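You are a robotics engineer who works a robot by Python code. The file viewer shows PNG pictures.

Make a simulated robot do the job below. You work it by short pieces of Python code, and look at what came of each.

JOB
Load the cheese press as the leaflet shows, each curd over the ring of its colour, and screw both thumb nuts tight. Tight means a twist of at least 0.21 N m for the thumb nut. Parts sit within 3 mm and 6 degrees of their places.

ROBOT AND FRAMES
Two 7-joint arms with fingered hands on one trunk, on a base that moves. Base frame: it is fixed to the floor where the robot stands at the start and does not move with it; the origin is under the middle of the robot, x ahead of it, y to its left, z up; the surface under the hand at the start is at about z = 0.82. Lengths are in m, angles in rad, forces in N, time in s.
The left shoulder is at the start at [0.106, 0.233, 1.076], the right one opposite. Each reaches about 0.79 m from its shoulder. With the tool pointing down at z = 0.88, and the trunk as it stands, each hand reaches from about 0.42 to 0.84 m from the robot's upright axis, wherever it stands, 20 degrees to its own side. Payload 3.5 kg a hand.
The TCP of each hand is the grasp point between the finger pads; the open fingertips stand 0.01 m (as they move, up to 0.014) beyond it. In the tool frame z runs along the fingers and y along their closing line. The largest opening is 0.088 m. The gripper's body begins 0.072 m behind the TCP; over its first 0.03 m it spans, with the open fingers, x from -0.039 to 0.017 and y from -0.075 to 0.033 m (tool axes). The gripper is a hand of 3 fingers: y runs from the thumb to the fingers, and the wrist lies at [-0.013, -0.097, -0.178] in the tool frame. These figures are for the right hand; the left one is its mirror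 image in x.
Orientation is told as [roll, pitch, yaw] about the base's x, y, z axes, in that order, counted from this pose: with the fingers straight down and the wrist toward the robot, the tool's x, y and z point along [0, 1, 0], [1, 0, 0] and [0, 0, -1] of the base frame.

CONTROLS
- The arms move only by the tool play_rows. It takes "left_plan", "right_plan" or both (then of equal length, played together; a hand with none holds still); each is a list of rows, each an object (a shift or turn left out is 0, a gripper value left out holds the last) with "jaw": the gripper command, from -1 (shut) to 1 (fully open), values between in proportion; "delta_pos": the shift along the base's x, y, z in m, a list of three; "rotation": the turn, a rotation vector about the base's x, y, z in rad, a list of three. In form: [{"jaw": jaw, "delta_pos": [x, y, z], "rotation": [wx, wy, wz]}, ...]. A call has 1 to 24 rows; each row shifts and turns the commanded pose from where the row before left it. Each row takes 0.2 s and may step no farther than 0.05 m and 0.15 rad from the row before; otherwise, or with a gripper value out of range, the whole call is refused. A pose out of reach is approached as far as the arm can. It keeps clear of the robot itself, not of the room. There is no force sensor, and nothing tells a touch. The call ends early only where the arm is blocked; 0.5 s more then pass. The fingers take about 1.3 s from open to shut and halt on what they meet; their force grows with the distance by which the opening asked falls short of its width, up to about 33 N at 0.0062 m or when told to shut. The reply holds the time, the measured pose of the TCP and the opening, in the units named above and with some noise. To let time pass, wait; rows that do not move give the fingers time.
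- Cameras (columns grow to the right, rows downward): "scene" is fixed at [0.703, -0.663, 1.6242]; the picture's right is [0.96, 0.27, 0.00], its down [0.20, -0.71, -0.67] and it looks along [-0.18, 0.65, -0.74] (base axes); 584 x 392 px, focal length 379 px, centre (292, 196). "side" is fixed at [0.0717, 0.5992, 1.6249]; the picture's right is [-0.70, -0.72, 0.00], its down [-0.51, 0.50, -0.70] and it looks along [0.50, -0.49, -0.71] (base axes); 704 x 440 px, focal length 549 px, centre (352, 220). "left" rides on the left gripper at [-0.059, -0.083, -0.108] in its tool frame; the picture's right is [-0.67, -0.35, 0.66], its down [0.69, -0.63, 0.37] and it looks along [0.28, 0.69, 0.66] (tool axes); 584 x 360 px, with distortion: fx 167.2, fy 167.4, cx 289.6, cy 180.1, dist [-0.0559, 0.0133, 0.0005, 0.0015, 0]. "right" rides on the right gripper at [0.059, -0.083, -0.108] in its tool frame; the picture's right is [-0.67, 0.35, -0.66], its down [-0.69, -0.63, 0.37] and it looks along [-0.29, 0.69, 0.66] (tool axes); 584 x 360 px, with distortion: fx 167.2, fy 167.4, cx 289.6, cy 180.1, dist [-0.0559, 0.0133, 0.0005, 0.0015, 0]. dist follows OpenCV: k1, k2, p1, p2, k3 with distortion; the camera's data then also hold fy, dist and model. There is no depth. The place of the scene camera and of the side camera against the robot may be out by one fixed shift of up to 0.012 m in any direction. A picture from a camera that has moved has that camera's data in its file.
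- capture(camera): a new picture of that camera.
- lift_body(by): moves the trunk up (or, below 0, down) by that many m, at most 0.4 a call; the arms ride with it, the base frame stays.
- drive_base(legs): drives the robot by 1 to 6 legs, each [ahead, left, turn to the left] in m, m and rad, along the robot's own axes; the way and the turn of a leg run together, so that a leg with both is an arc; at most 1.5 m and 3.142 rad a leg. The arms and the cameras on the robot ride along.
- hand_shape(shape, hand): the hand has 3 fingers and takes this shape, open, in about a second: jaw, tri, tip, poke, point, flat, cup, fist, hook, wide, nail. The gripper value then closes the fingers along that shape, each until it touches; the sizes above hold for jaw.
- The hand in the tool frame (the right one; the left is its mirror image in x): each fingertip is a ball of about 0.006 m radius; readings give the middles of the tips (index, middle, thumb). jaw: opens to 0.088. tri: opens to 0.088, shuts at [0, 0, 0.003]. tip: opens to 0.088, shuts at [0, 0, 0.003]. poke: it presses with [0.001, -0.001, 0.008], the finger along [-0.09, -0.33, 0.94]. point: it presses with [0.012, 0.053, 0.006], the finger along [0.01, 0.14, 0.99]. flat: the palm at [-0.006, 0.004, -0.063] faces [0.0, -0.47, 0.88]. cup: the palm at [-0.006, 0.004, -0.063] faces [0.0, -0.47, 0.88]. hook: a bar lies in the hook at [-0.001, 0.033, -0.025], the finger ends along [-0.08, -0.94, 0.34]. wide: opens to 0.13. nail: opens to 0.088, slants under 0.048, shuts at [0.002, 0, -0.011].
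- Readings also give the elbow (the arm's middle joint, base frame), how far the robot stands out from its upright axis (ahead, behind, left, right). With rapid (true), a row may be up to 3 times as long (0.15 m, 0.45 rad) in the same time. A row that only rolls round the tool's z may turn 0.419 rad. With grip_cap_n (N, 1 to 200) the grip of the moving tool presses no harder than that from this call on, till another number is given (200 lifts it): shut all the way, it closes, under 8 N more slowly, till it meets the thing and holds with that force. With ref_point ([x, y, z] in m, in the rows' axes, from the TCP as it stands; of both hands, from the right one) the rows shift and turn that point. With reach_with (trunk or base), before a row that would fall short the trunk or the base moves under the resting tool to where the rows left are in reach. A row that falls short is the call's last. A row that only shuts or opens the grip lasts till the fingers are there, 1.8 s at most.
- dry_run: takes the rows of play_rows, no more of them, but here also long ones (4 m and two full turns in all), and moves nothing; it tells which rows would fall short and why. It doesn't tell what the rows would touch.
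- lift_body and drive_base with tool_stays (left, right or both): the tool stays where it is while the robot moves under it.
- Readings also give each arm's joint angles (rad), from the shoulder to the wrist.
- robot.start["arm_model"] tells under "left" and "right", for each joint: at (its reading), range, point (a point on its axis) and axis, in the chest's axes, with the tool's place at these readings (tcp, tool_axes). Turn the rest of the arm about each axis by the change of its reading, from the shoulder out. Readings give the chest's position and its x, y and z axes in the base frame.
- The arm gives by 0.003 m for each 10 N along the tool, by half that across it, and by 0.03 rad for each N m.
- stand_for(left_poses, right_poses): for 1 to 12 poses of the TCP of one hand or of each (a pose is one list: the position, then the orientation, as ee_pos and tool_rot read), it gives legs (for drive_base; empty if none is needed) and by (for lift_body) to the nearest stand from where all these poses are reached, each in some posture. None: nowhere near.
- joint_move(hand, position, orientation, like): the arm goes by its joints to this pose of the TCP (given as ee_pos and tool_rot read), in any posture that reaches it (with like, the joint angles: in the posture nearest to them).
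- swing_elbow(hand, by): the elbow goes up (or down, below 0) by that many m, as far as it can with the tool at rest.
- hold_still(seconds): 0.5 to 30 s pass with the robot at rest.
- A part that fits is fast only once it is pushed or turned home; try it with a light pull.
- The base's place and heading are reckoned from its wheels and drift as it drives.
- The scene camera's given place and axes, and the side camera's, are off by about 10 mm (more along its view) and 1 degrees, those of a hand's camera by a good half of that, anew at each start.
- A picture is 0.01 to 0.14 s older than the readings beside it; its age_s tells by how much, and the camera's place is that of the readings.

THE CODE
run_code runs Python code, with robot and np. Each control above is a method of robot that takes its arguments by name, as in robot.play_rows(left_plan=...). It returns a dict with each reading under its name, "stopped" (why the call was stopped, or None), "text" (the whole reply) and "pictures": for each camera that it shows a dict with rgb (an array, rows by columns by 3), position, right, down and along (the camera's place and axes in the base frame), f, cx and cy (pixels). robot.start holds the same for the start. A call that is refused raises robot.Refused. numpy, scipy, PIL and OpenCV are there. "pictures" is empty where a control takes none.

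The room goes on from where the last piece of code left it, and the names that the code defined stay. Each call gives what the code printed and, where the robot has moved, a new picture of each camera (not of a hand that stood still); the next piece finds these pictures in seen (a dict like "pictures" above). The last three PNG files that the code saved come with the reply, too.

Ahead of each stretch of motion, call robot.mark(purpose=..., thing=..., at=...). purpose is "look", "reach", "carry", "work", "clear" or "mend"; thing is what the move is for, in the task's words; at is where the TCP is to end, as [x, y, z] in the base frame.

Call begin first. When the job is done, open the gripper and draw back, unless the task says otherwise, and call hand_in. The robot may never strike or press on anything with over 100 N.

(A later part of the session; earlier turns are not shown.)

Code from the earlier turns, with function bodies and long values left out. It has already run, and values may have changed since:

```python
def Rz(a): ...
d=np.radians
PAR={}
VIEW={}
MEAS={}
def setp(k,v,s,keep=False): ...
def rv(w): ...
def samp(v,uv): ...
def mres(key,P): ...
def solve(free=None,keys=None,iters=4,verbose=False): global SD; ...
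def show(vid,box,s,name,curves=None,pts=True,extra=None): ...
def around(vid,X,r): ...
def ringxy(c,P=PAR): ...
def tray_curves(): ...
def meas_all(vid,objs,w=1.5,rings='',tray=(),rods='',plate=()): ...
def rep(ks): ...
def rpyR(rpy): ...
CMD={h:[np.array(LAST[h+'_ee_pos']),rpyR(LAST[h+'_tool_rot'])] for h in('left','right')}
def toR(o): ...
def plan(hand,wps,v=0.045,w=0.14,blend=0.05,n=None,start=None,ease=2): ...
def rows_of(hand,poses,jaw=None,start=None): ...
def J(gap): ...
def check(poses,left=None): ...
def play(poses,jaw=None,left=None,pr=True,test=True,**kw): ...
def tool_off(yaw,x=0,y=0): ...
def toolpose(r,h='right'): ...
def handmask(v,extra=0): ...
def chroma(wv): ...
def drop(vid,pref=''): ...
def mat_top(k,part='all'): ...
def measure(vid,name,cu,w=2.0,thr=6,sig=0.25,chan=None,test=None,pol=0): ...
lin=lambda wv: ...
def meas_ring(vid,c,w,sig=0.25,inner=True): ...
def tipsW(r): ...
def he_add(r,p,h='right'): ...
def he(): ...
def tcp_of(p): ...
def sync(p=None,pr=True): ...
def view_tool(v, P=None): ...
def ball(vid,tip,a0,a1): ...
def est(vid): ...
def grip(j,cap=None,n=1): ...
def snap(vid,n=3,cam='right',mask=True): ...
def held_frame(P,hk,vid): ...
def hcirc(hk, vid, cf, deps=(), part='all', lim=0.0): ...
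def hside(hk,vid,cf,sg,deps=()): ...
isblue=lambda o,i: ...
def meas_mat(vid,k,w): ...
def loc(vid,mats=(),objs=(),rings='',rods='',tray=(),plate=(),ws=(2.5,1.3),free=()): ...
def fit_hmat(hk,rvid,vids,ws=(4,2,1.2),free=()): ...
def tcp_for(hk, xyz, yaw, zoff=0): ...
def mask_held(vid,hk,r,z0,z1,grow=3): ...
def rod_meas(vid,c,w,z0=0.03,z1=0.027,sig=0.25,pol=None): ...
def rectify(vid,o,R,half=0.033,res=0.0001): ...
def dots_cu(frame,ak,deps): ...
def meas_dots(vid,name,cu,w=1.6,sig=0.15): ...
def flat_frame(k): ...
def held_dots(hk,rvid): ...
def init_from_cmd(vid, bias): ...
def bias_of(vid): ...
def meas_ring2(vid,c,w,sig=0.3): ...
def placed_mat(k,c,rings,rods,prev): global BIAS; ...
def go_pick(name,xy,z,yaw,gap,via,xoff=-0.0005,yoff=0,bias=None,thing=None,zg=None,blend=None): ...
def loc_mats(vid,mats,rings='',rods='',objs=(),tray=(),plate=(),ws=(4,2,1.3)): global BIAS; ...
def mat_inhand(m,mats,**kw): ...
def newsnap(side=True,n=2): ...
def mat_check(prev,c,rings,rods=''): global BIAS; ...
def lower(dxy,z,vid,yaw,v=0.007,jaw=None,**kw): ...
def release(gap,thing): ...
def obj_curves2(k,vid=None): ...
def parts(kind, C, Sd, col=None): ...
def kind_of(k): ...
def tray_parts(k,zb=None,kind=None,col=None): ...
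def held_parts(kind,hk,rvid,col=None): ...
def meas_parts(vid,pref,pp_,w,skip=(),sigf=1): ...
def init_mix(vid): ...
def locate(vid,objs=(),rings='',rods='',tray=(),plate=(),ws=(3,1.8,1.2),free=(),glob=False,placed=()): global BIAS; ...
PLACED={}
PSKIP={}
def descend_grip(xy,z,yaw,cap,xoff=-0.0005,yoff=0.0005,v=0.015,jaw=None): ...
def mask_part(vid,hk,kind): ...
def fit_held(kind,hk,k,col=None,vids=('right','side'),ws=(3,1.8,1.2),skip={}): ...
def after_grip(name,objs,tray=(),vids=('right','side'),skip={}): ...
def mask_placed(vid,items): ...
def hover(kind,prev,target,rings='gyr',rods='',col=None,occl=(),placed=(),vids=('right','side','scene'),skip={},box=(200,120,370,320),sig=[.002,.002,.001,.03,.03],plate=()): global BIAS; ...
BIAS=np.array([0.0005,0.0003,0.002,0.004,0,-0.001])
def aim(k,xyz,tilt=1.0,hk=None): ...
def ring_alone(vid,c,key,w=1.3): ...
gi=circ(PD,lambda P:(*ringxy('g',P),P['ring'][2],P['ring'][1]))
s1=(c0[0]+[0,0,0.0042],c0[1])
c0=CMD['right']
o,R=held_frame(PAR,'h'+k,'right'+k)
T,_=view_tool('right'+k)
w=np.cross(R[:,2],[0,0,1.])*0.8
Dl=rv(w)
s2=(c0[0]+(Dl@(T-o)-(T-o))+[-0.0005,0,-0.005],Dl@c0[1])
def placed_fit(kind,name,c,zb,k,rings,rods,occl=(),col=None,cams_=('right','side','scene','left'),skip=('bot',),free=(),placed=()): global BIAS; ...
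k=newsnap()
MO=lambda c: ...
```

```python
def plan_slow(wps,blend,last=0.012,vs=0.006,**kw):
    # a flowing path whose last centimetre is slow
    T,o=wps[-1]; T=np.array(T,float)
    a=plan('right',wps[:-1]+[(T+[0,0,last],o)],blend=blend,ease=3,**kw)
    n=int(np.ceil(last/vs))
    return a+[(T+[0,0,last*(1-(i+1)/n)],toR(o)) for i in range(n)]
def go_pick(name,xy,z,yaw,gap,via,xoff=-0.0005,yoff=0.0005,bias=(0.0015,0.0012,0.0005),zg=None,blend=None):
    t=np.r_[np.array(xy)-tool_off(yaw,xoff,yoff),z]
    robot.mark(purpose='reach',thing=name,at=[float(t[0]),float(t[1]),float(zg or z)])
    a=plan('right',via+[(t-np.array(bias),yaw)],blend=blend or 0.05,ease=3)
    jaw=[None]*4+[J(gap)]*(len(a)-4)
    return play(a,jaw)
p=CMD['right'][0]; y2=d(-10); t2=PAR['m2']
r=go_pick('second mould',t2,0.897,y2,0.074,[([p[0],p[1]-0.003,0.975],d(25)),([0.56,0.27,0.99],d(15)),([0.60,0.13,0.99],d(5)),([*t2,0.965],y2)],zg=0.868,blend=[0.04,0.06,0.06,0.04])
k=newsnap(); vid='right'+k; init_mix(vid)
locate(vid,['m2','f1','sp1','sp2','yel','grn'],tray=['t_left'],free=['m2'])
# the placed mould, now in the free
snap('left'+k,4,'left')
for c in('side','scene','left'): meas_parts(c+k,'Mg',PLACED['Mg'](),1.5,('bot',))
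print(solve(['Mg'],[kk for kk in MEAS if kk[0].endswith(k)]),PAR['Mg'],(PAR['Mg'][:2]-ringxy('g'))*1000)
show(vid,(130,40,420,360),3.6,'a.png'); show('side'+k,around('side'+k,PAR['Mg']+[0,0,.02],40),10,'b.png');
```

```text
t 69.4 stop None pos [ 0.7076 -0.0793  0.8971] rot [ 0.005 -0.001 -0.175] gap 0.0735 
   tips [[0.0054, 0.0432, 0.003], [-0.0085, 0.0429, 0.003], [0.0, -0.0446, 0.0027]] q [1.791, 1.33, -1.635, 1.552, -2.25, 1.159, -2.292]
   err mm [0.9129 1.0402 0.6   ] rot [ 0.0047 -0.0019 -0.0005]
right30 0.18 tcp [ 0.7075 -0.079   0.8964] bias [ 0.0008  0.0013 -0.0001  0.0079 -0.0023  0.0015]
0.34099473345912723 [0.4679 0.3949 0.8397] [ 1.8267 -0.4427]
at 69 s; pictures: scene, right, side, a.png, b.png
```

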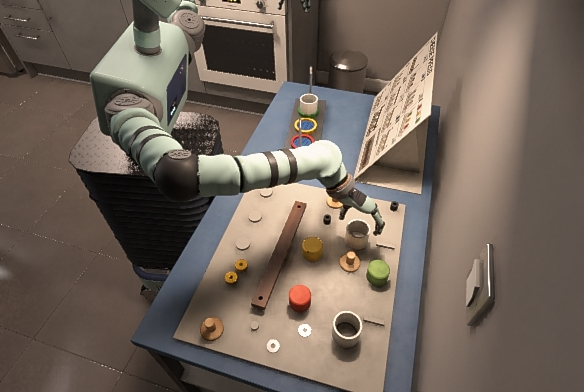

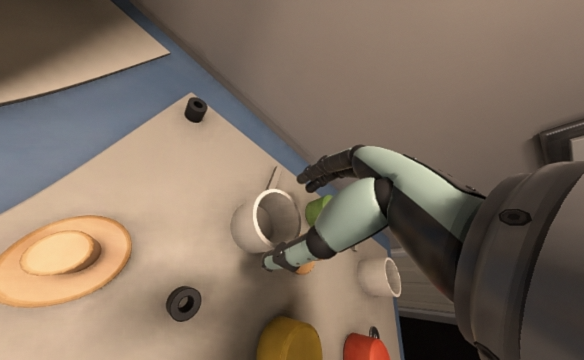

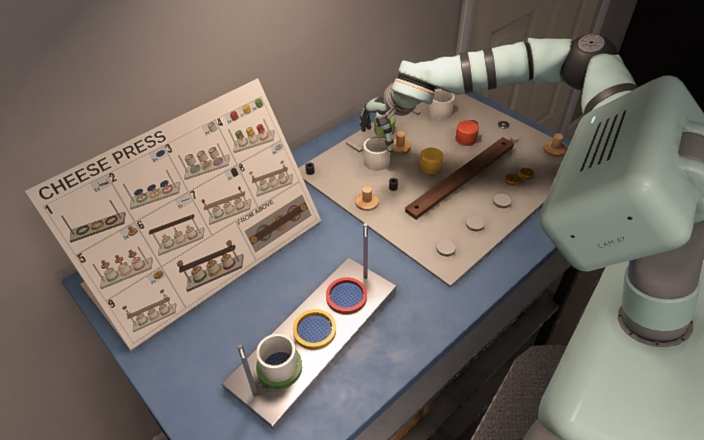

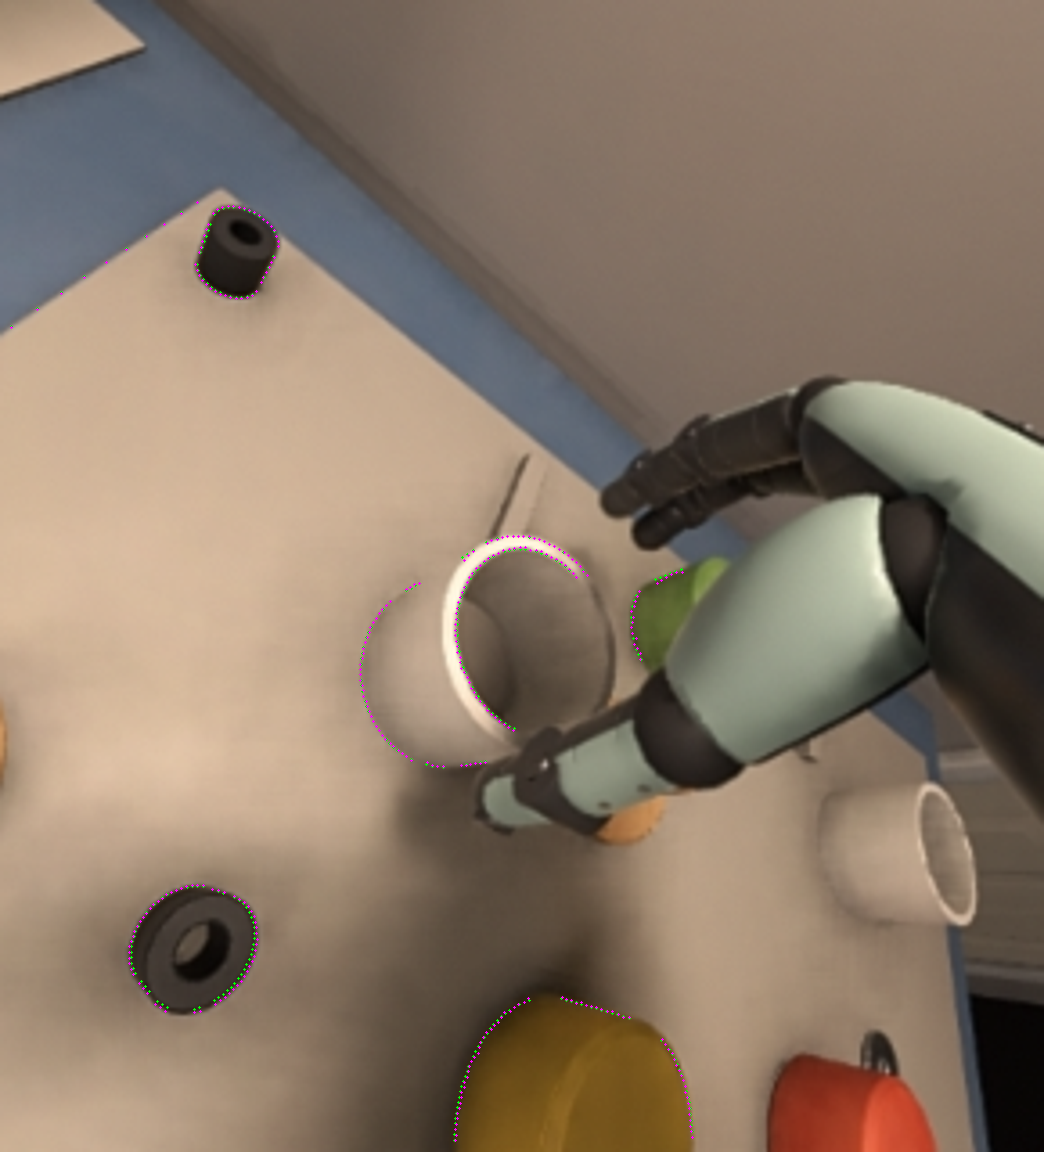

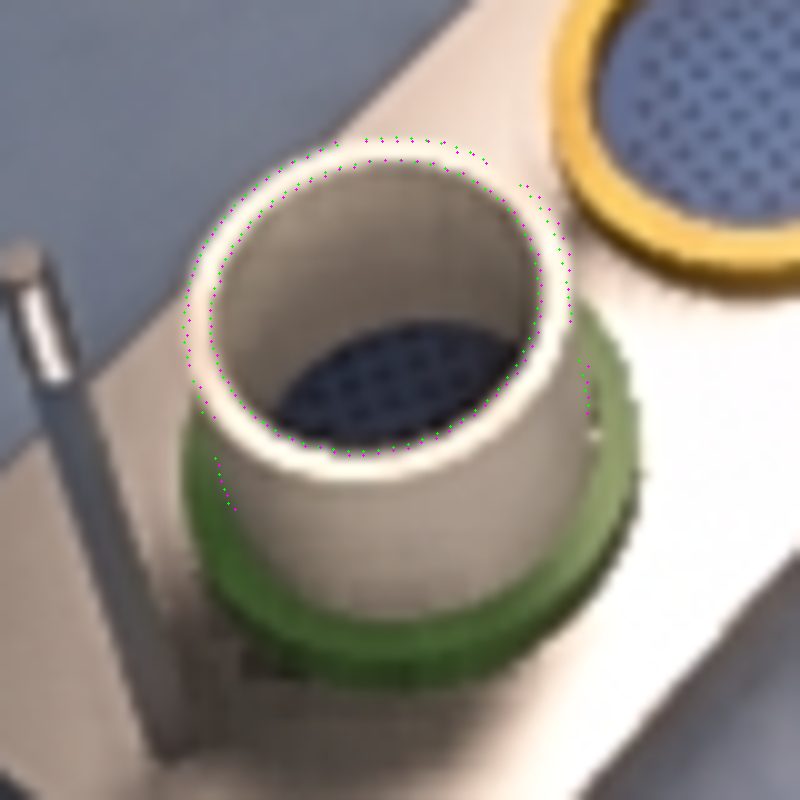

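```python
r=descend_grip(PAR['m2'],0.8675,y2,10,xoff=0.0)
hk=after_grip('m2',['sp1','sp2','yel','grn'],['t_left'])
def tilted(yaw,th): return Rz(yaw)@rv([0,th,0])
y=d(22); TH=0.085; g=np.array(ringxy('y')); u=np.array([np.cos(y),np.sin(y)])
BIAS=np.array([0.001,0.0015,0.0005,0.003,0,-0.002]); Rt=tilted(y,TH)
T=tcp_for(hk,[*(g-0.001*u),0.854],Rt)-BIAS[:3]; p=CMD['right'][0]
robot.mark(purpose='carry',thing='second mould',at=[float(T[0]),float(T[1]),0.88])
a=plan_slow([([p[0],p[1],0.95],y2),([0.60,0.12,0.985],d(5)),([0.565,0.25,0.985],d(15)),([T[0],T[1],0.965],Rt),(T,Rt)],[0.04,0.06,0.05,0.035],last=0.008,vs=0.004)
print(len(a),check(a))
```

```text
t 70.5 stop None pos [ 0.7087 -0.0798  0.8675] rot [ 0.005 -0.002 -0.175] gap 0.0735 
   tips [[0.0054, 0.0432, 0.003], [-0.0085, 0.0429, 0.003], [0.0, -0.0446, 0.0027]] q [1.733, 1.309, -1.639, 1.545, -2.286, 1.107, -2.232]
   err mm [ 1.4542  1.0743 -0.0559] rot [ 0.0046 -0.0028 -0.0005]
t 71.8 stop None pos [ 0.7087 -0.0798  0.8675] rot [ 0.005 -0.001 -0.175] gap 0.0525 
   tips [[0.0058, 0.0315, 0.0029], [-0.0093, 0.031, 0.0027], [0.0005, -0.0335, 0.0016]] q [1.733, 1.309, -1.639, 1.545, -2.285, 1.107, -2.232]
right31 0.433 tcp [ 0.7086 -0.0796  0.8673] bias [ 0.0013  0.0013 -0.0003  0.0064 -0.0019 -0.0008]
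before [-0.0003 -0.0001  0.0404  0.0007 -0.0067]
h31 0.108 [ 0.0001 -0.0008  0.0403 -0.0061 -0.0089] +- [0.0002 0.0002 0.0003 0.0038 0.0032] 
  bottom [ 0.7079 -0.0791  0.827 ] axis [-0.0064  0.0034  1.    ]
19 every row is in reach
at 72 s; pictures: scene, right, side, a.png
```

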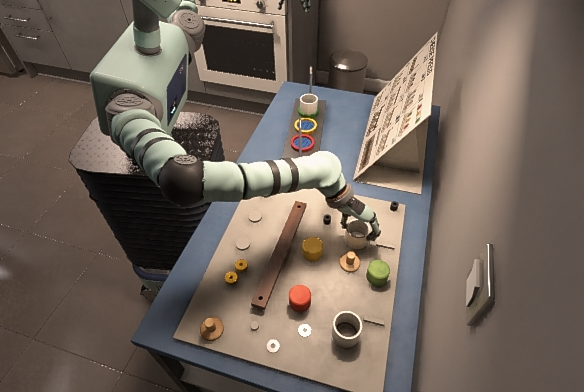

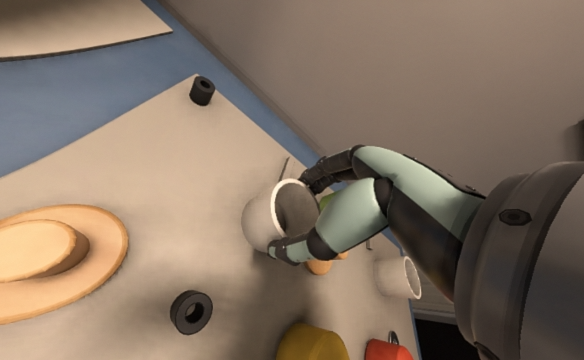

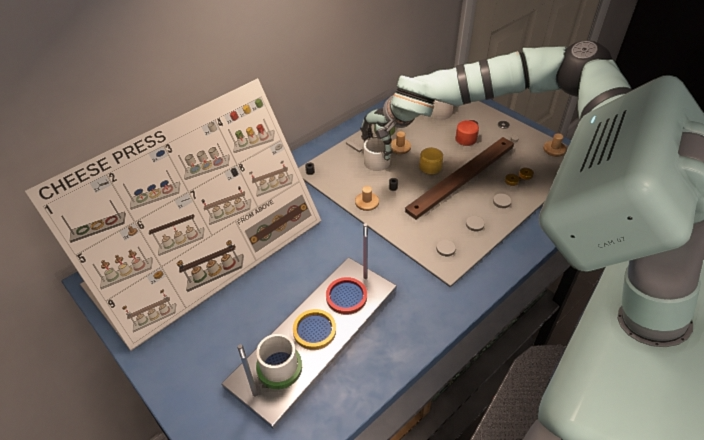

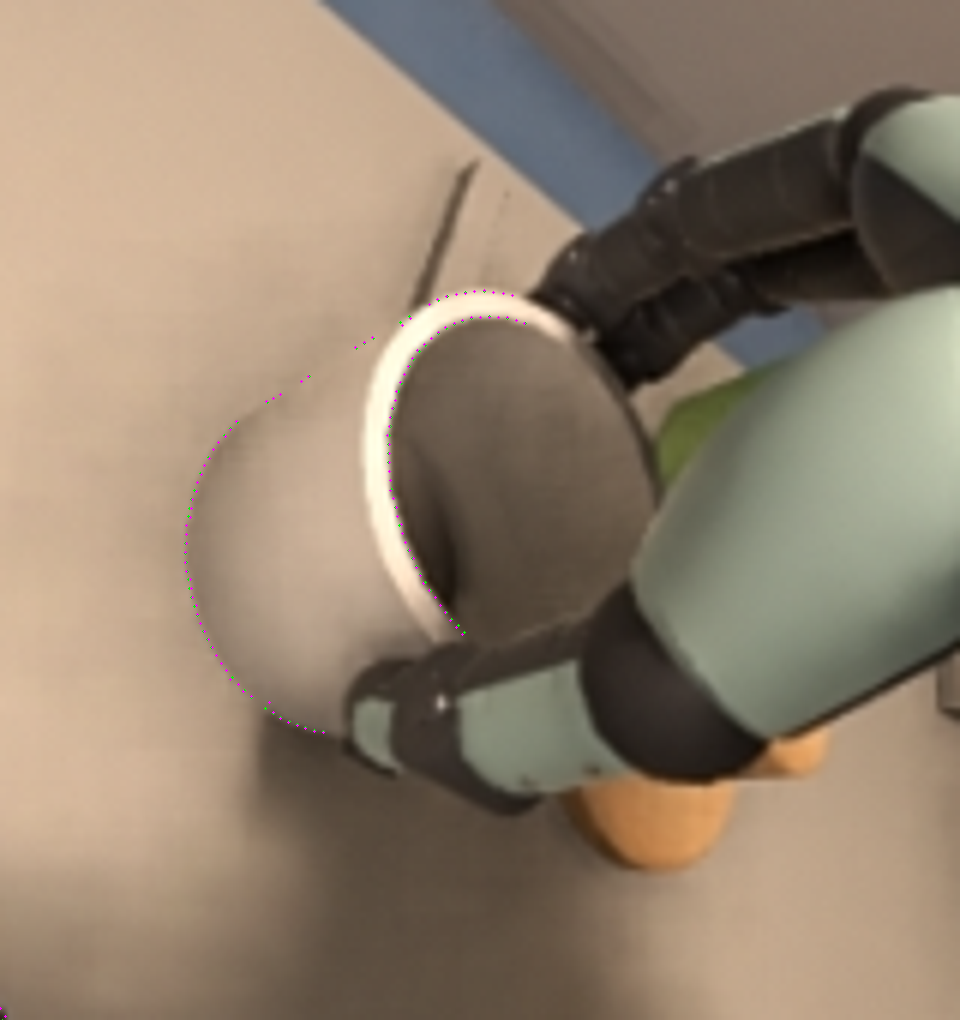

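```python
r=play(a)
k,off=hover('mould',hk,ringxy('y'),'gyr','',occl=[MO('g')],box=(130,50,370,320))
vid='right'+k
setp('Mg2',PAR['Mg'],0.003); pp_=tray_parts('Mg2',lambda P:P['Mg2'][2],'mould')
m=VIEW[vid]['mask']; handmask(VIEW[vid])
for w in (2.5,1.3):
    meas_parts(vid,'hM',pp_,w,('bot',)); solve(['Mg2'],[kk for kk in MEAS if kk[0]==vid],3)
print(PAR['Mg2'],SD['Mg2'],(PAR['Mg2'][:2]-ringxy('g'))*1000)
for kk in MEAS:
    if kk[0]==vid: print(kk[1],len(MEAS[kk]['t']),mres(kk,PAR).mean().round(2),mres(kk,PAR).std().round(2),end='; ')
VIEW[vid]['mask']=m
show(vid,(150,50,370,320),4.5,'a.png');
```

```text
t 76.0 stop None pos [0.4826 0.3129 0.8951] rot [0.005 0.085 0.38 ] gap 0.0502 
   tips [[0.0041, 0.0315, 0.0033], [-0.01, 0.0297, 0.0032], [0.0, -0.032, 0.003]] q [2.044, 0.545, -1.571, 1.756, -2.349, 1.464, -1.993]
   err mm [3.2766 2.299  1.5456] rot [ 0.0046  0.0019 -0.0044]
right32 0.139 tcp [0.4812 0.3124 0.8954] +- [0.0002 0.0002 0.0002] bias [ 0.0019  0.0018  0.0019  0.0042  0.0029 -0.002 ]
h32 0.254 [-0.0003  0.0009  0.0417  0.0097 -0.0435] +- [0.0001 0.0002 0.0002 0.004  0.0036] 
  bottom [0.4788 0.3113 0.8538] axis [0.0744 0.0714 0.9947]
  off mm [1.4365 0.2909]
[0.4657 0.3945 0.8414] [0.0001 0.0001 0.0002] [-0.3329 -0.8972]
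Rog 13 -0.12 0.28; Rong 39 0.03 0.32; Roy 7 -0.04 0.33; Riy 17 0.06 0.15; Rony 42 0.14 0.36; Ror 48 0.09 0.12; Rir 25 -0.04 0.12; Ronr 23 0.09 0.15; Rifr 38 -0.05 0.1; hin 60 0.19 0.2; hof 18 0.01 0.14; hbot 41 0.35 0.23; hs-1 19 0.02 0.16; hMin 118 0.21 0.17; hMof 67 -0.02 0.11; hMs1 15 -0.11 0.31; hMs-1 17 0.11 0.15;
at 76 s; pictures: scene, right, side, b.png, c.png, a.png
```

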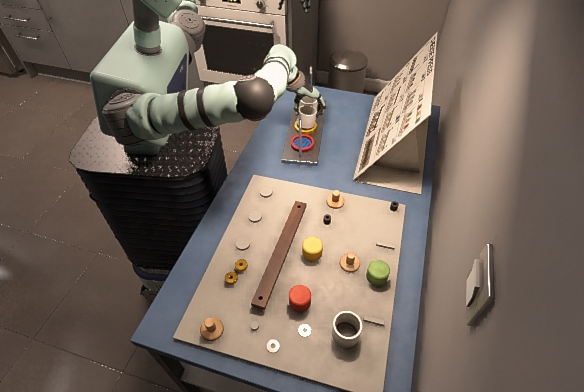

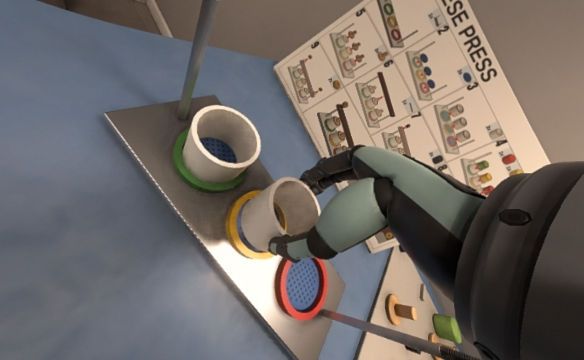

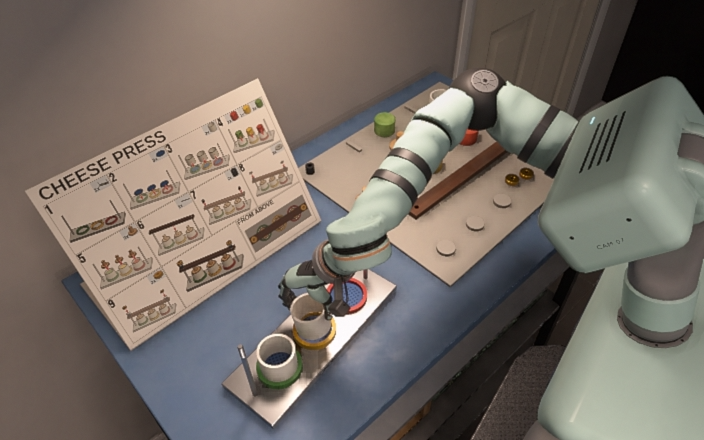

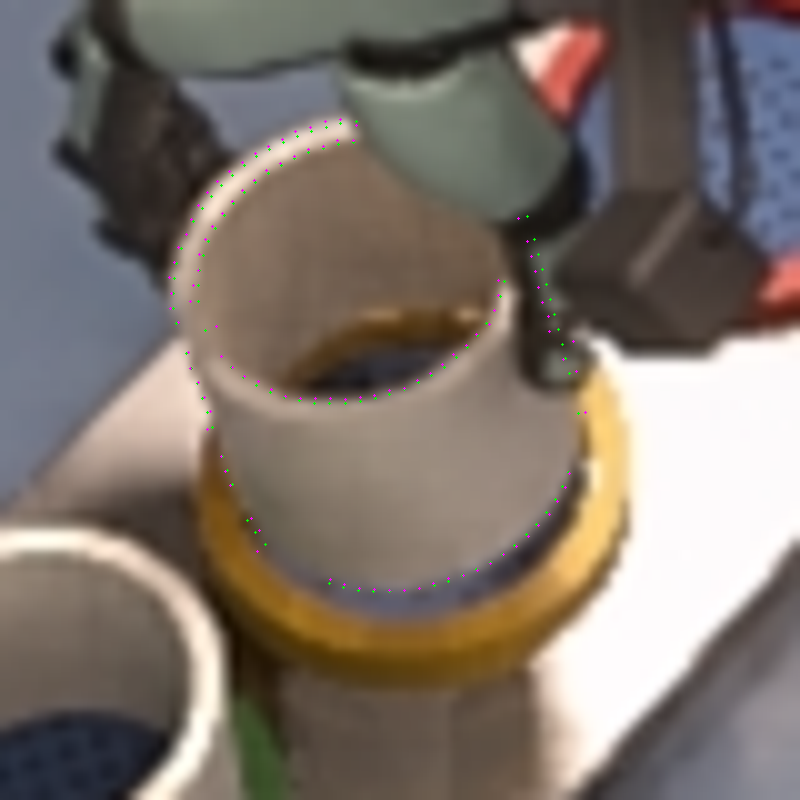

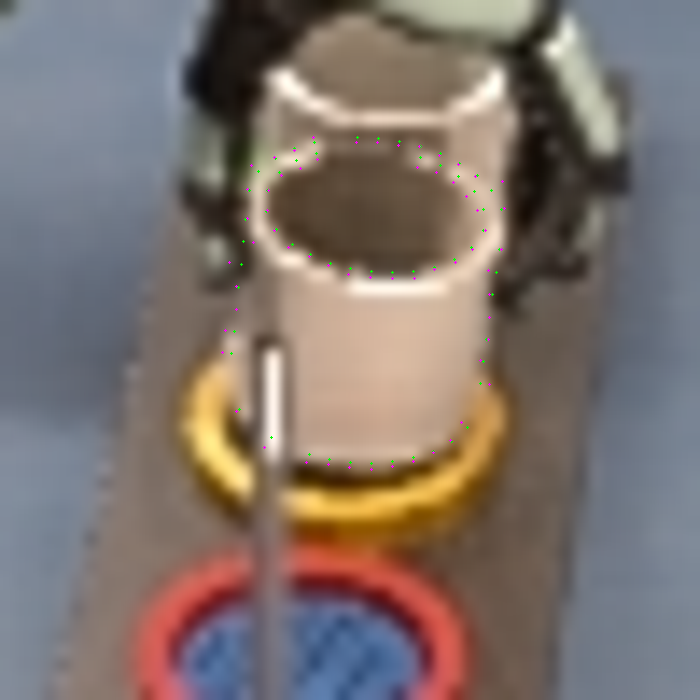

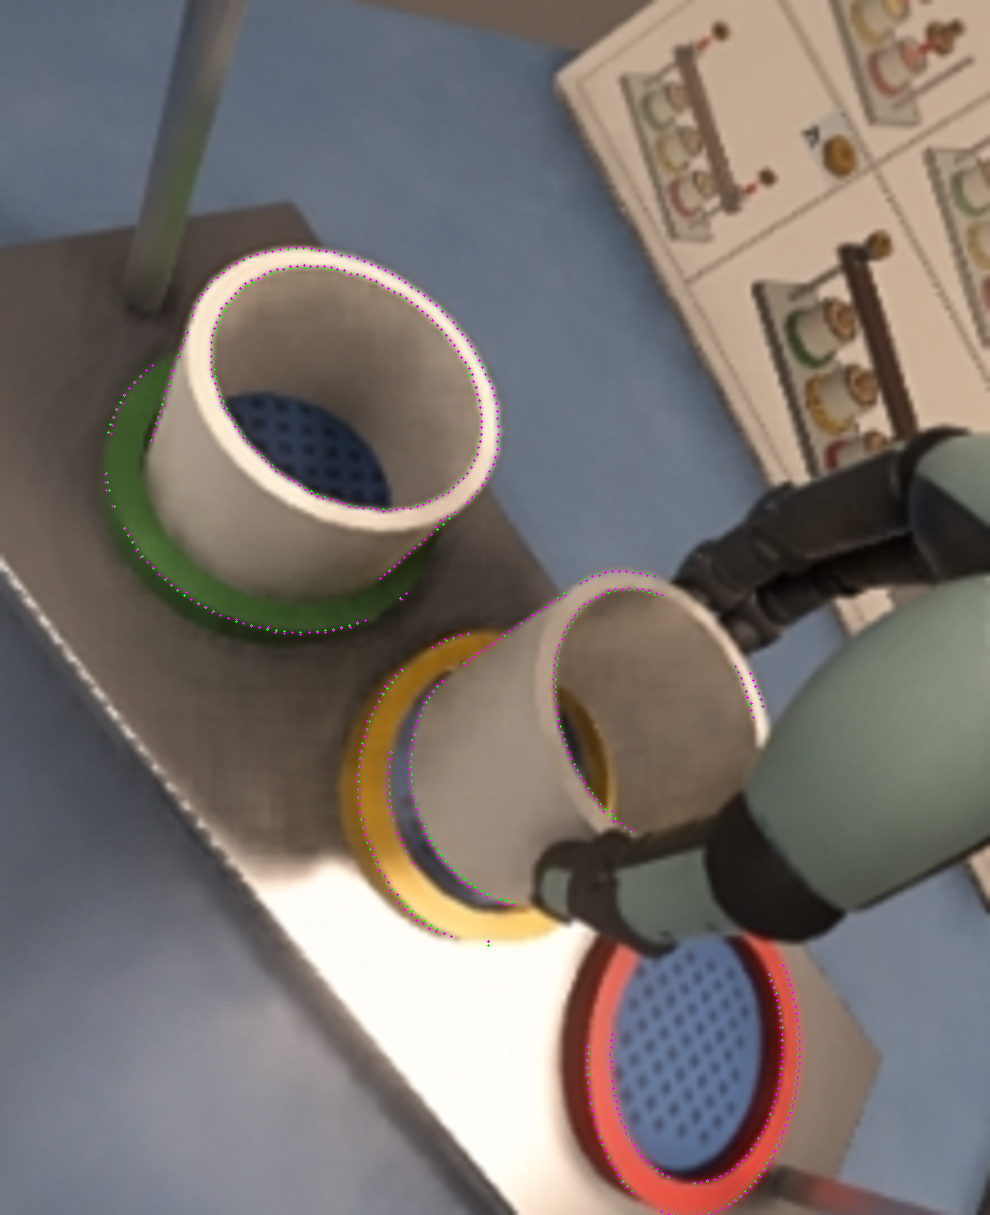

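```python
def edge_test(gam):
    out=[]
    for vid,ks in [('right7',['rodB1','rodB-1']),('right2',['rodA1','rodA-1']),('right13',['Rog','Rig','Rong','Rifg','Roy','Riy','Rony','Rify']),('right17',['Roy','Riy','Rony','Rify','Ror','Rir']),('right18',['m1in','m1of','m2in','m2of','sp1top','sp1bot','sp2top','sp2bot']),('right32',['hMin','hMof','hin','hof','hbot'])]:
        v=VIEW[vid]; g={'img':(255*(v['img']/255.)**gam)}
        s=vid+': '
        for n in ks:
            m=MEAS.get((vid,n))
            if m is None: continue
            ss=np.arange(-2.5,2.51,0.125); I=samp(g,m['uv'][:,None]+m['n'][:,None]*ss[None,:,None]).mean(2)
            I0=samp(v,m['uv'][:,None]+m['n'][:,None]*ss[None,:,None]).mean(2)
            def pk(I):
                gr=np.abs(I[:,8:]-I[:,:-8]); gr=gr*(np.abs(ss[4:-4])<1.2); return ss[4:-4][gr.argmax(1)]
            s+='%s %.2f(%+.2f) '%(n,np.median(mres((vid,n),PAR)),np.mean(pk(I)-pk(I0)))
        out.append(s)
    print('\n'.join(out))
edge_test(2.2)
# edge profile shape: rod against the bright leaflet
v=VIEW['right7']; m=MEAS[('right7','rodB1')]; ss=np.arange(-4,4.01,0.5)
I=samp(v,m['uv'][-8:,None]+m['n'][-8:,None]*ss[None,:,None]).mean((0,2)); print(I.round(0)); print(((I/255)**2.2*255).round(0))
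v=VIEW['right18']; m=MEAS[('right18','sp2bot')]
I=samp(v,m['uv'][:,None]+m['n'][:,None]*ss[None,:,None]).mean((0,2)); print(I.round(0)); print(((I/255)**2.2*255).round(0))
```

```text
right7: rodB1 0.08(-0.10) rodB-1 -0.05(+0.11) 
right2: rodA1 -0.07(-0.09) rodA-1 -0.02(+0.10) 
right13: Rog 0.08(+0.08) Rig 0.10(-0.09) Rong -0.08(+0.17) Rifg -0.00(-0.17) Roy 0.07(+0.18) Riy 0.05(-0.21) Rony -0.09(+0.09) Rify -0.02(-0.19) 
right17: Roy 0.05(+0.16) Riy 0.03(-0.16) Rony -0.05(+0.19) Rify -0.05(-0.18) Ror -0.12(-0.25) Rir -0.05(-0.32) 
right18: m1in 0.21(-0.21) m1of 0.05(+0.06) m2in 0.01(-0.07) m2of -0.04(+0.11) sp1top 0.28(-0.28) sp1bot 0.35(-0.24) sp2top 0.29(-0.14) sp2bot -0.02(-0.26) 
right32: hMin 0.19(-0.16) hMof -0.02(+0.17) hin 0.18(-0.12) hof -0.02(+0.10) hbot 0.31(+0.10) 
[148. 146. 142. 139. 138. 140. 139. 128. 107.  85.  73.  70.  70.  69.  67.  66.  64.]
[77. 75. 70. 67. 66. 68. 67. 56. 37. 23. 16. 15. 15. 14. 14. 13. 12.]
[168. 167. 166. 166. 167. 168. 164. 141.  97.  54.  30.  24.  27.  31.  31.  31.  31.]
[102. 100.  99.  99. 100. 102.  96.  69.  31.   8.   2.   1.   2.   2.   3.   2.   3.]
at 76 s; pictures: none, as the robot has not moved
```

```python
FAR=['scene0','side0','side1','right0','left0','right1','left1','left2']
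def isfarobj(kk): return (kk[0] in FAR) and not kk[1].startswith(('R','t_','pl_','rod','b0','b1'))
def STATIC(): return [kk for kk in MEAS if not kk[1].startswith('h') and not (kk[1].startswith('M') and not kk[0].startswith('right'))]
for kk in MEAS:
    if isfarobj(kk): MEAS[kk]['sig']=max(MEAS[kk]['sig'],2.0); MEAS[kk]['s0']=0.5
handmask(VIEW['right32']); meas_parts('right32','Mg',PLACED['Mg'](),1.8,('bot',)); drop('right32','hM')
for vid,objs in [('right18',['m1','m2','f1','sp1','sp2','grn']),('right19',['m2','f1','sp1','sp2']),('right30',['m2','f1','sp1','sp2','yel','grn']),('right31',['sp1','sp2','yel','grn'])]:
    for k_ in objs: meas_parts(vid,k_,tray_parts(k_),1.5)
print(solve(None,STATIC(),4))
rep(['zt','mould','Mg','m1','m2','fol','folb','spc','curd','curdb','ring','pd','press','cam_right']); print((PAR['Mg'][:2]-ringxy('g'))*1000)
for vid in('right18','right30','right32','right29'):
    print(vid,'; '.join('%s %.2f'%(kk[1],np.median(mres(kk,PAR))) for kk in MEAS if kk[0]==vid))
for kk_ in('19','31'):
    T,R=view_tool('right'+kk_); zup=R.T@[0,0,1.]; nm={'19':'m1','31':'m2'}[kk_]
    setp('h'+kk_,np.r_[R.T@(np.r_[PAR[nm],PAR['zt'][0]]-T),zup[1],-zup[0]],[.003,.003,.0001,.003,.003]); print(PAR['h'+kk_]); fit_held('mould','h'+kk_,kk_,vids=('right',))
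for a_,b_ in [('19','20'),('19','21'),('31','32')]:
    drop('side'+b_,'h'); drop('scene'+b_,'h')
    setp('h'+b_,PAR['h'+a_],[.003,.003,.0002,.05,.05]); o,R=fit_held('mould','h'+b_,b_,vids=('right',)); print('  off',(o[:2]-ringxy('g' if b_!='32' else 'y'))*1000,[(kk[1],np.median(mres(kk,PAR)).round(2)) for kk in MEAS if kk[0]=='right'+b_ and kk[1][0]=='h'])
```

```text
0.1330540595589521
zt [0.8266] +- [0.0005]
mould [0.0289 0.0251 0.875 ] +- [0.     0.0001 0.0005]
Mg [0.4665 0.3954 0.8398] +- [0.0006 0.0002 0.0005]
m1 [0.7099 0.0104] +- [0.0005 0.0003]
m2 [ 0.709  -0.0797] +- [0.0005 0.0003]
fol [0.0239 0.0098 0.8352 0.8656] +- [0.0001 0.     0.0005 0.0005]
folb [0.0035] +- [0.0006]
spc [0.0098 0.004  0.8464] +- [0.     0.002  0.0005]
curd [0.0246 0.8667] +- [0.     0.0005]
curdb [0.0016] +- [0.]
ring [0.0361 0.0294 0.8471] +- [0.     0.     0.0005]
pd [0.0851 0.1402 0.8335 0.9724] +- [0.0001 0.0001 0.0005 0.005 ]
press [0.4772 0.3112 1.7031] +- [0.0005 0.0002 0.0007]
cam_right [-0.0056 -0.0008  0.0007 -0.0018 -0.0047  0.0042] +- [0.0002 0.0002 0.0006 0.0006 0.0005 0.0005]
[ 0.5591 -0.174 ]
right18 t_left -0.19; m1in -0.00; m1of 0.05; m1bot -0.07; m1s1 -0.01; m1s-1 0.13; m2in -0.11; m2of 0.04; m2bot -0.01; m2s1 0.05; f1far 0.39; f1bot -0.06; f1top -0.23; f1s1 0.11; f1s-1 0.09; sp1top -0.03; sp1bot 0.02; sp1s1 -0.27; sp1s-1 0.59; sp2top 0.05; sp2bot -0.16; sp2s1 0.07; sp2s-1 0.28; grntop -0.03; grnbot -0.80; grns1 -0.19
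right30 t_left 0.07; m2in 0.04; m2of 0.02; m2bot -0.15; m2s1 0.10; m2s-1 0.17; f1far 0.01; f1bot 0.93; f1top -0.10; f1s1 0.17; f1s-1 0.43; sp1top 0.30; sp1bot -0.02; sp1s1 0.09; sp1s-1 -0.01; sp2top 0.00; sp2bot -0.02; sp2s1 -0.10; sp2s-1 -0.07; yeltop -0.02; yelbot 0.08; yels-1 -0.00; grnbot 0.14; grns-1 0.57
right32 Rog -0.10; Rong 0.06; Roy 0.10; Riy 0.20; Rony 0.12; Ror 0.05; Rir 0.05; Ronr 0.01; Rifr -0.02; hin -0.14; hof -0.19; hbot 0.29; hs-1 0.15; Mgin 0.02; Mgof 0.10; Mgs1 0.16; Mgs-1 0.10
right29 Rog -0.07; Rong -0.19; Roy 0.14; Riy -0.08; Rony 0.00; Rify -0.19; Ror 0.23; Rir -0.07; Ronr 0.04; Rifr -0.29; rodB1 -0.01; rodB-1 -0.01; Mgin 0.08; Mgof 0.06; Mgs-1 -0.05
[-0.001   0.0002  0.0415  0.0023 -0.0012]
h19 0.155 [-0.0012  0.0007  0.0414  0.0012 -0.0032] +- [0.0001 0.0001 0.0001 0.0025 0.0023] 
  bottom [0.7104 0.0101 0.8266] axis [-0.0011  0.002   1.    ]
[-0.0002  0.0001  0.0405  0.0012 -0.007 ]
h31 0.157 [-0.0001 -0.0009  0.0405  0.0001 -0.0066] +- [0.0001 0.0001 0.0001 0.0024 0.0022] 
  bottom [ 0.7081 -0.0794  0.8266] axis [-0.0012 -0.0002  1.    ]
h20 0.084 [-0.0029  0.0014  0.0415 -0.0009 -0.0334] +- [0.0002 0.0002 0.0002 0.004  0.0037] 
  bottom [0.4685 0.3966 0.85  ] axis [-0.0162  0.0265  0.9995]
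  off [2.5201 1.0238] [('hin', np.float64(-0.01)), ('hof', np.float64(-0.01)), ('hbot', np.float64(-0.06)), ('hs-1', np.float64(0.01))]
h21 0.08 [-0.0027  0.0015  0.0414 -0.0045 -0.0169] +- [0.0002 0.0002 0.0002 0.0041 0.0037] 
  bottom [0.465  0.3947 0.8509] axis [ 0.009  -0.0194  0.9998]
  off [-0.9345 -0.9341] [('hin', np.float64(0.0)), ('hof', np.float64(0.03)), ('hbot', np.float64(-0.01)), ('hs-1', np.float64(0.05))]
h32 0.116 [-0.     -0.0003  0.0407  0.0162 -0.041 ] +- [0.0002 0.0002 0.0002 0.0043 0.0038] 
  bottom [0.4778 0.3113 0.8546] axis [0.0813 0.0724 0.9941]
  off [0.59   0.1258] [('hin', np.float64(-0.02)), ('hof', np.float64(-0.07)), ('hbot', np.float64(-0.17)), ('hs-1', np.float64(-0.02))]
at 76 s; pictures: none, as the robot has not moved
```

```python
def tilt_insert(k,c,ztop,zseat,rad,b0=0.001,b1=0.0012,extra=0.0005):
    o,R=held_frame(PAR,'h'+k,'right'+k); th=np.linalg.norm(R[:2,2]); u=R[:2,2]/th; e=th*rad; c=np.array(c)
    W=[(max(ztop+e+0.0005,(o[2]+ztop+e)/2),-b0,0),(ztop+e,-b0,0),(ztop+0.3*e,-0.6*b0,0),(ztop-0.4*e,0.8*b1,0),(ztop-e,b1,0)]
    z=ztop-e; n=max(3,int(np.ceil((z-zseat+extra)/0.003)))
    for i in range(1,n+1):
        f=min(1,i/3.); W.append((z+(zseat-extra-z)*i/n,b1*(1-f),f))
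    return [aim(k,[*(c+b*u),z_],f) for z_,b,f in W]
def hover(kind,prev,target,rings='gyr',rods='',col=None,occl=(),placed=(),vids=('right',),skip={},box=(200,120,370,320),sig=[.003,.003,.0002,.05,.05],plate=(),free=()):
    k=newsnap(); vid='right'+k; hk='h'+k; init_mix(vid)
    setp(hk,PAR[prev],sig); mask_part(vid,hk,kind)
    m=VIEW[vid]['mask']; mask_placed(vid,occl); m2=VIEW[vid]['mask']
    for w in (3,1.8,1.2):
        for c in rings: meas_ring2(vid,c,w)
        for c in rods: rod_meas(vid,c,w)
        meas_all(vid,(),w,plate=plate)
        VIEW[vid]['mask']=m
        for k_ in placed: meas_parts(vid,k_,PLACED[k_](),w,skip=PSKIP.get(k_,()))
        VIEW[vid]['mask']=m2
        e=solve(['v_'+vid],iters=3)
    if free: e=solve(['v_'+vid]+list(free),STATIC(),3)
    global BIAS
    BIAS=bias_of(vid); print(vid,round(e,3),'tcp',view_tool(vid)[0],'+-',SD['v_'+vid][:3],'bias',BIAS)
    o,R=fit_held(kind,hk,k,col,vids,skip=skip)
    if isinstance(target,str): target=PAR[target][:2]
    off=o[:2]-np.array(target); print('  off mm',off*1000,[(kk[1],float(np.median(mres(kk,PAR)).round(2))) for kk in MEAS if kk[0]==vid and kk[1][0]=='h'])
    show(vid,box,min(5.5,1100/(box[3]-box[1])),'a.png'); show('side'+k,around('side'+k,o+[0,0,0.01],40),8,'b.png')
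    return k,off
a=tilt_insert(k,ringxy('y'),0.8471,0.8398,0.0289)
print(np.array([x[0] for x in a]))
r=play(a,test=False)
k,off=hover('mould','h'+k,ringxy('y'),'gr','',occl=[MO('g')],placed=['Mg'],skip={'right':('bot',)},sig=[.003,.003,.001,.05,.05],box=(150,60,370,320))
```

```text
[[0.478  0.3098 0.8914]
 [0.478  0.3098 0.8892]
 [0.4783 0.3101 0.887 ]
 [0.4795 0.3111 0.8848]
 [0.4796 0.3113 0.8829]
 [0.4782 0.31   0.8815]
 [0.4768 0.3088 0.88  ]
 [0.4754 0.3075 0.8784]]
t 78.0 stop None pos [0.4756 0.3124 0.882 ] rot [ 0.041 -0.016  0.386] gap 0.0501 
   tips [[0.0041, 0.0315, 0.0033], [-0.0095, 0.0298, 0.0029], [-0.0017, -0.0324, 0.0019]] q [2.016, 0.562, -1.607, 1.866, -2.524, 1.443, -1.824]
   err mm [0.1743 4.868  3.5757] rot [0.0035 0.0031 0.0009]
right33 0.109 tcp [0.4761 0.3104 0.881 ] +- [0.0002 0.0002 0.0001] bias [ 0.0007  0.0029  0.0025  0.0034  0.0032 -0.0008]
h33 0.09 [-0.0012 -0.0004  0.0408  0.0241 -0.0516] +- [0.0004 0.0011 0.0007 0.0095 0.0045] 
  bottom [0.4762 0.3109 0.8402] axis [0.0036 0.013  0.9999]
  off mm [-1.0043 -0.2822] [('hin', 0.0), ('hof', 0.01), ('hs-1', 0.02)]
at 78 s; pictures: scene, right, side, a.png, b.png
```

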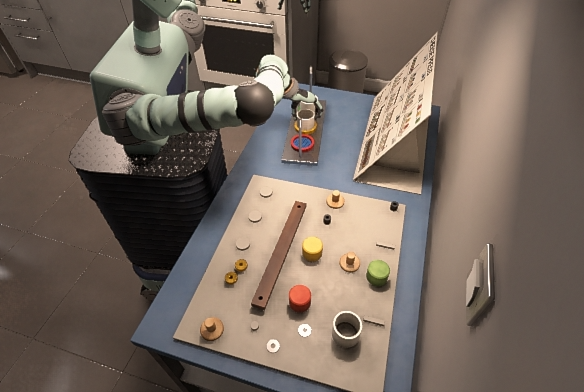

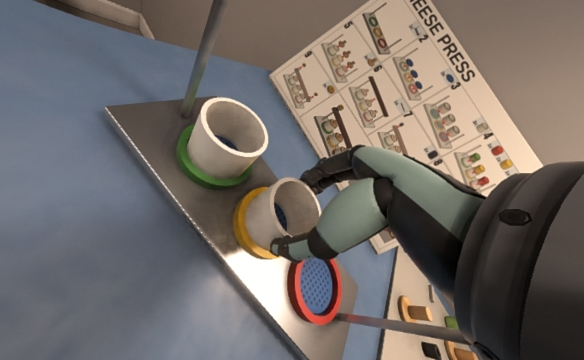

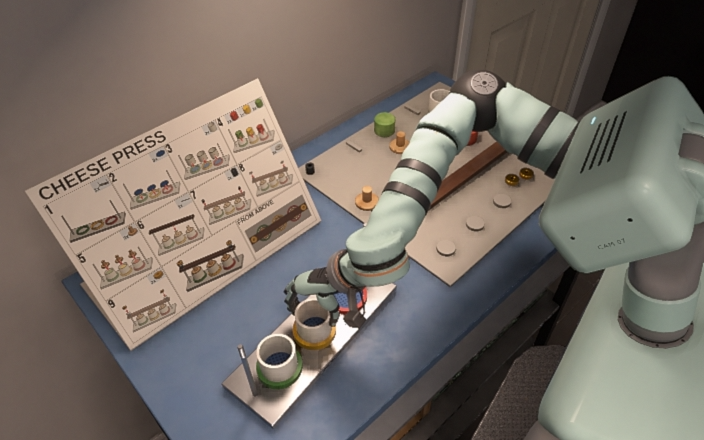

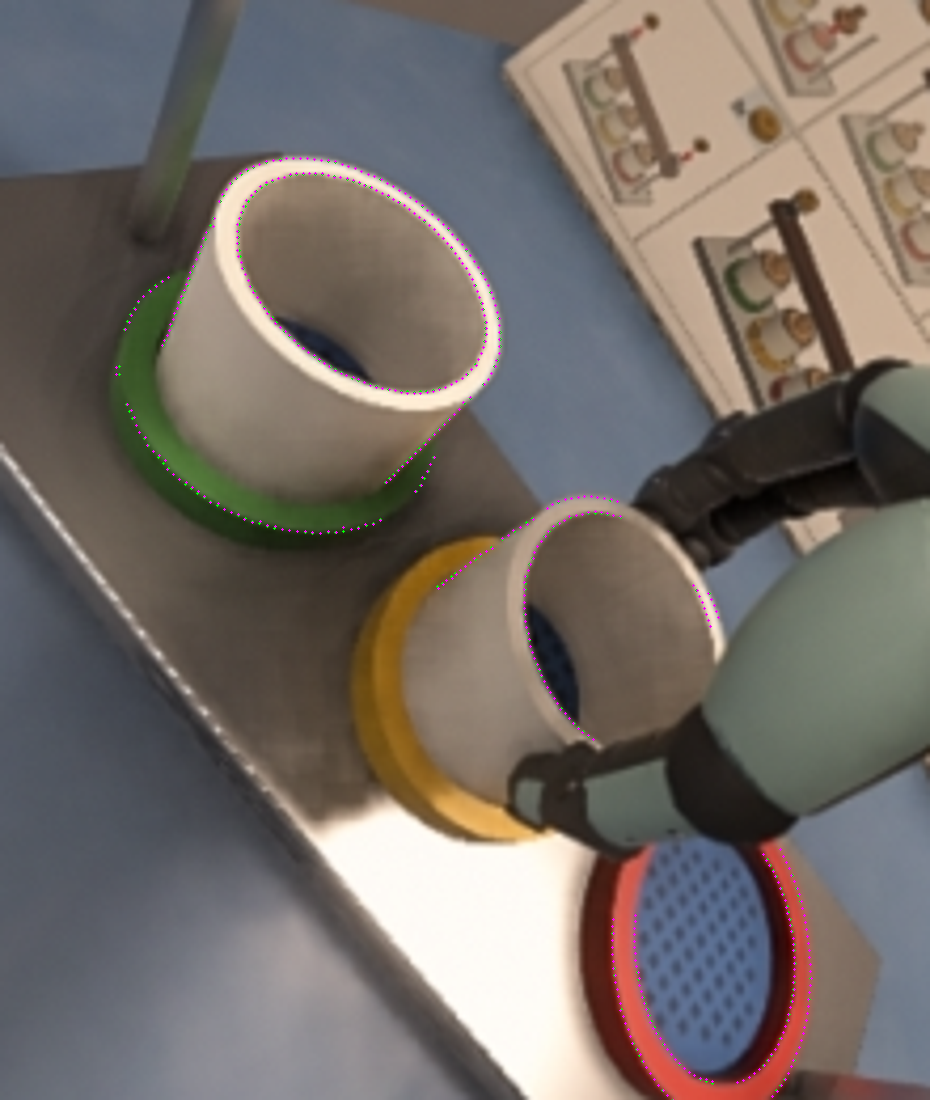

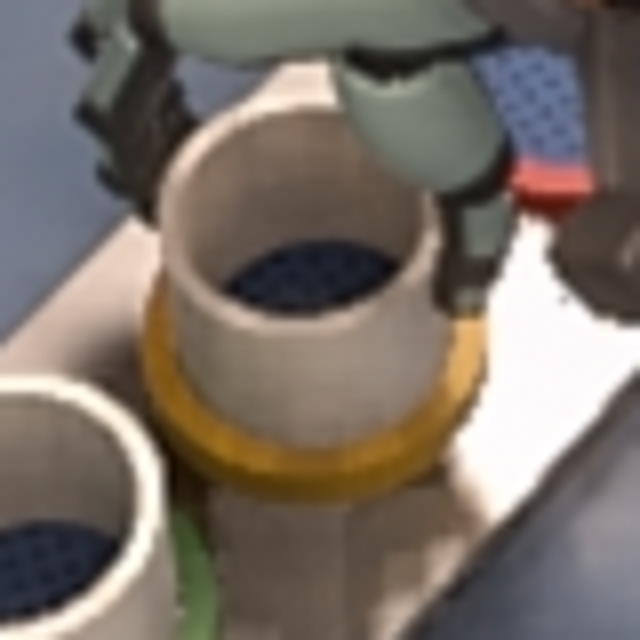

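```python
def placed_fit(kind,name,xy,zb,k,rings,rods,occl=(),col=None,skip=('bot',),placed=(),sz=0.0005,box=(150,60,370,320),sxy=0.002):
    vid='right'+k; init_mix(vid); m=VIEW[vid]['mask']
    mask_placed(vid,occl); m2=VIEW[vid]['mask']
    for w in (3,1.8,1.2):
        VIEW[vid]['mask']=m2
        for cc in rings: meas_ring2(vid,cc,w)
        for cc in rods: rod_meas(vid,cc,w)
        VIEW[vid]['mask']=m
        for k_ in placed: meas_parts(vid,k_,PLACED[k_](),w,skip=PSKIP.get(k_,()))
        solve(['v_'+vid],iters=3)
    global BIAS; BIAS=bias_of(vid)
    setp(name,np.r_[xy,zb],[sxy,sxy,sz])
    PLACED[name]=lambda:tray_parts(name,lambda P:P[name][2],kind,col); PSKIP[name]=skip
    for w in (2.5,1.3):
        meas_parts(vid,name,PLACED[name](),w,skip)
        e=solve([name],iters=3)
    print(name,round(e,3),PAR[name],SD[name],'off mm',(PAR[name][:2]-np.array(xy))*1000,'bias',BIAS)
    show(vid,box,4,'b.png')
r=release(0.074,'second mould')
k=newsnap(); placed_fit('mould','My',ringxy('y'),0.8398,k,'gyr','',[MO('g'),MO('y')],placed=['Mg'])
p=CMD['right'][0]; y2=d(-33); t2=PAR['m3']
r=go_pick('third mould',t2,0.897,y2,0.074,[([p[0],p[1],0.97],d(22)),([0.575,0.22,0.99],d(12)),([0.62,0.05,0.99],d(-5)),([*t2,0.965],y2)],zg=0.868,blend=[0.04,0.06,0.06,0.04])
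k=newsnap(); vid='right'+k; init_mix(vid)
locate(vid,['m3','red','yel','grn','f2'],free=['m3'],glob=True)
rep(['m3','red','yel','grn','f2','curd','curdb','fol','mould'])
show(vid,(60,0,420,360),3.2,'a.png');
```

```text
t 79.2 stop None pos [0.4765 0.3104 0.8792] rot [ 0.04  -0.013  0.385] gap 0.0749 
   tips [[0.0048, 0.0427, 0.0031], [-0.0094, 0.043, 0.0044], [-0.0014, -0.0442, 0.0026]] q [2.016, 0.56, -1.607, 1.864, -2.522, 1.443, -1.826]
My 0.127 [0.4766 0.3116 0.8399] [0.0003 0.0001 0.0003] off mm [-0.5888  0.4221] bias [ 0.0008  0.0026  0.0011  0.001   0.0063 -0.001 ]
t 84.7 stop None pos [ 0.7247 -0.3214  0.8995] rot [ 0.005 -0.003 -0.58 ] gap 0.0756 
   tips [[0.0048, 0.0427, 0.0031], [-0.0094, 0.043, 0.0044], [0.0003, -0.0439, 0.0029]] q [1.655, 1.473, -1.649, 1.084, -2.007, 1.049, -2.52]
   err mm [-0.0395  2.5894  3.    ] rot [ 0.0025 -0.0052 -0.004 ]
right35 0.131 tcp [ 0.7252 -0.3228  0.8989] bias [ 0.0004  0.0012  0.0024  0.0024 -0.0042 -0.005 ]
m3 [ 0.7266 -0.3234] +- [0.0005 0.0004]
red [ 0.6162 -0.2802] +- [0.0005 0.0004]
yel [ 0.6119 -0.1478] +- [0.0004 0.0003]
grn [ 0.7728 -0.1727] +- [0.0005 0.0004]
f2 [ 0.706  -0.1536] +- [0.0005 0.0004]
curd [0.0245 0.8666] +- [0.     0.0004]
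curdb [0.0015] +- [0.]
fol [0.0239 0.0098 0.8351 0.8654] +- [0.0001 0.     0.0004 0.0004]
mould [0.029  0.0252 0.8748] +- [0.     0.     0.0004]
at 85 s; pictures: scene, right, side, b.png, a.png
```

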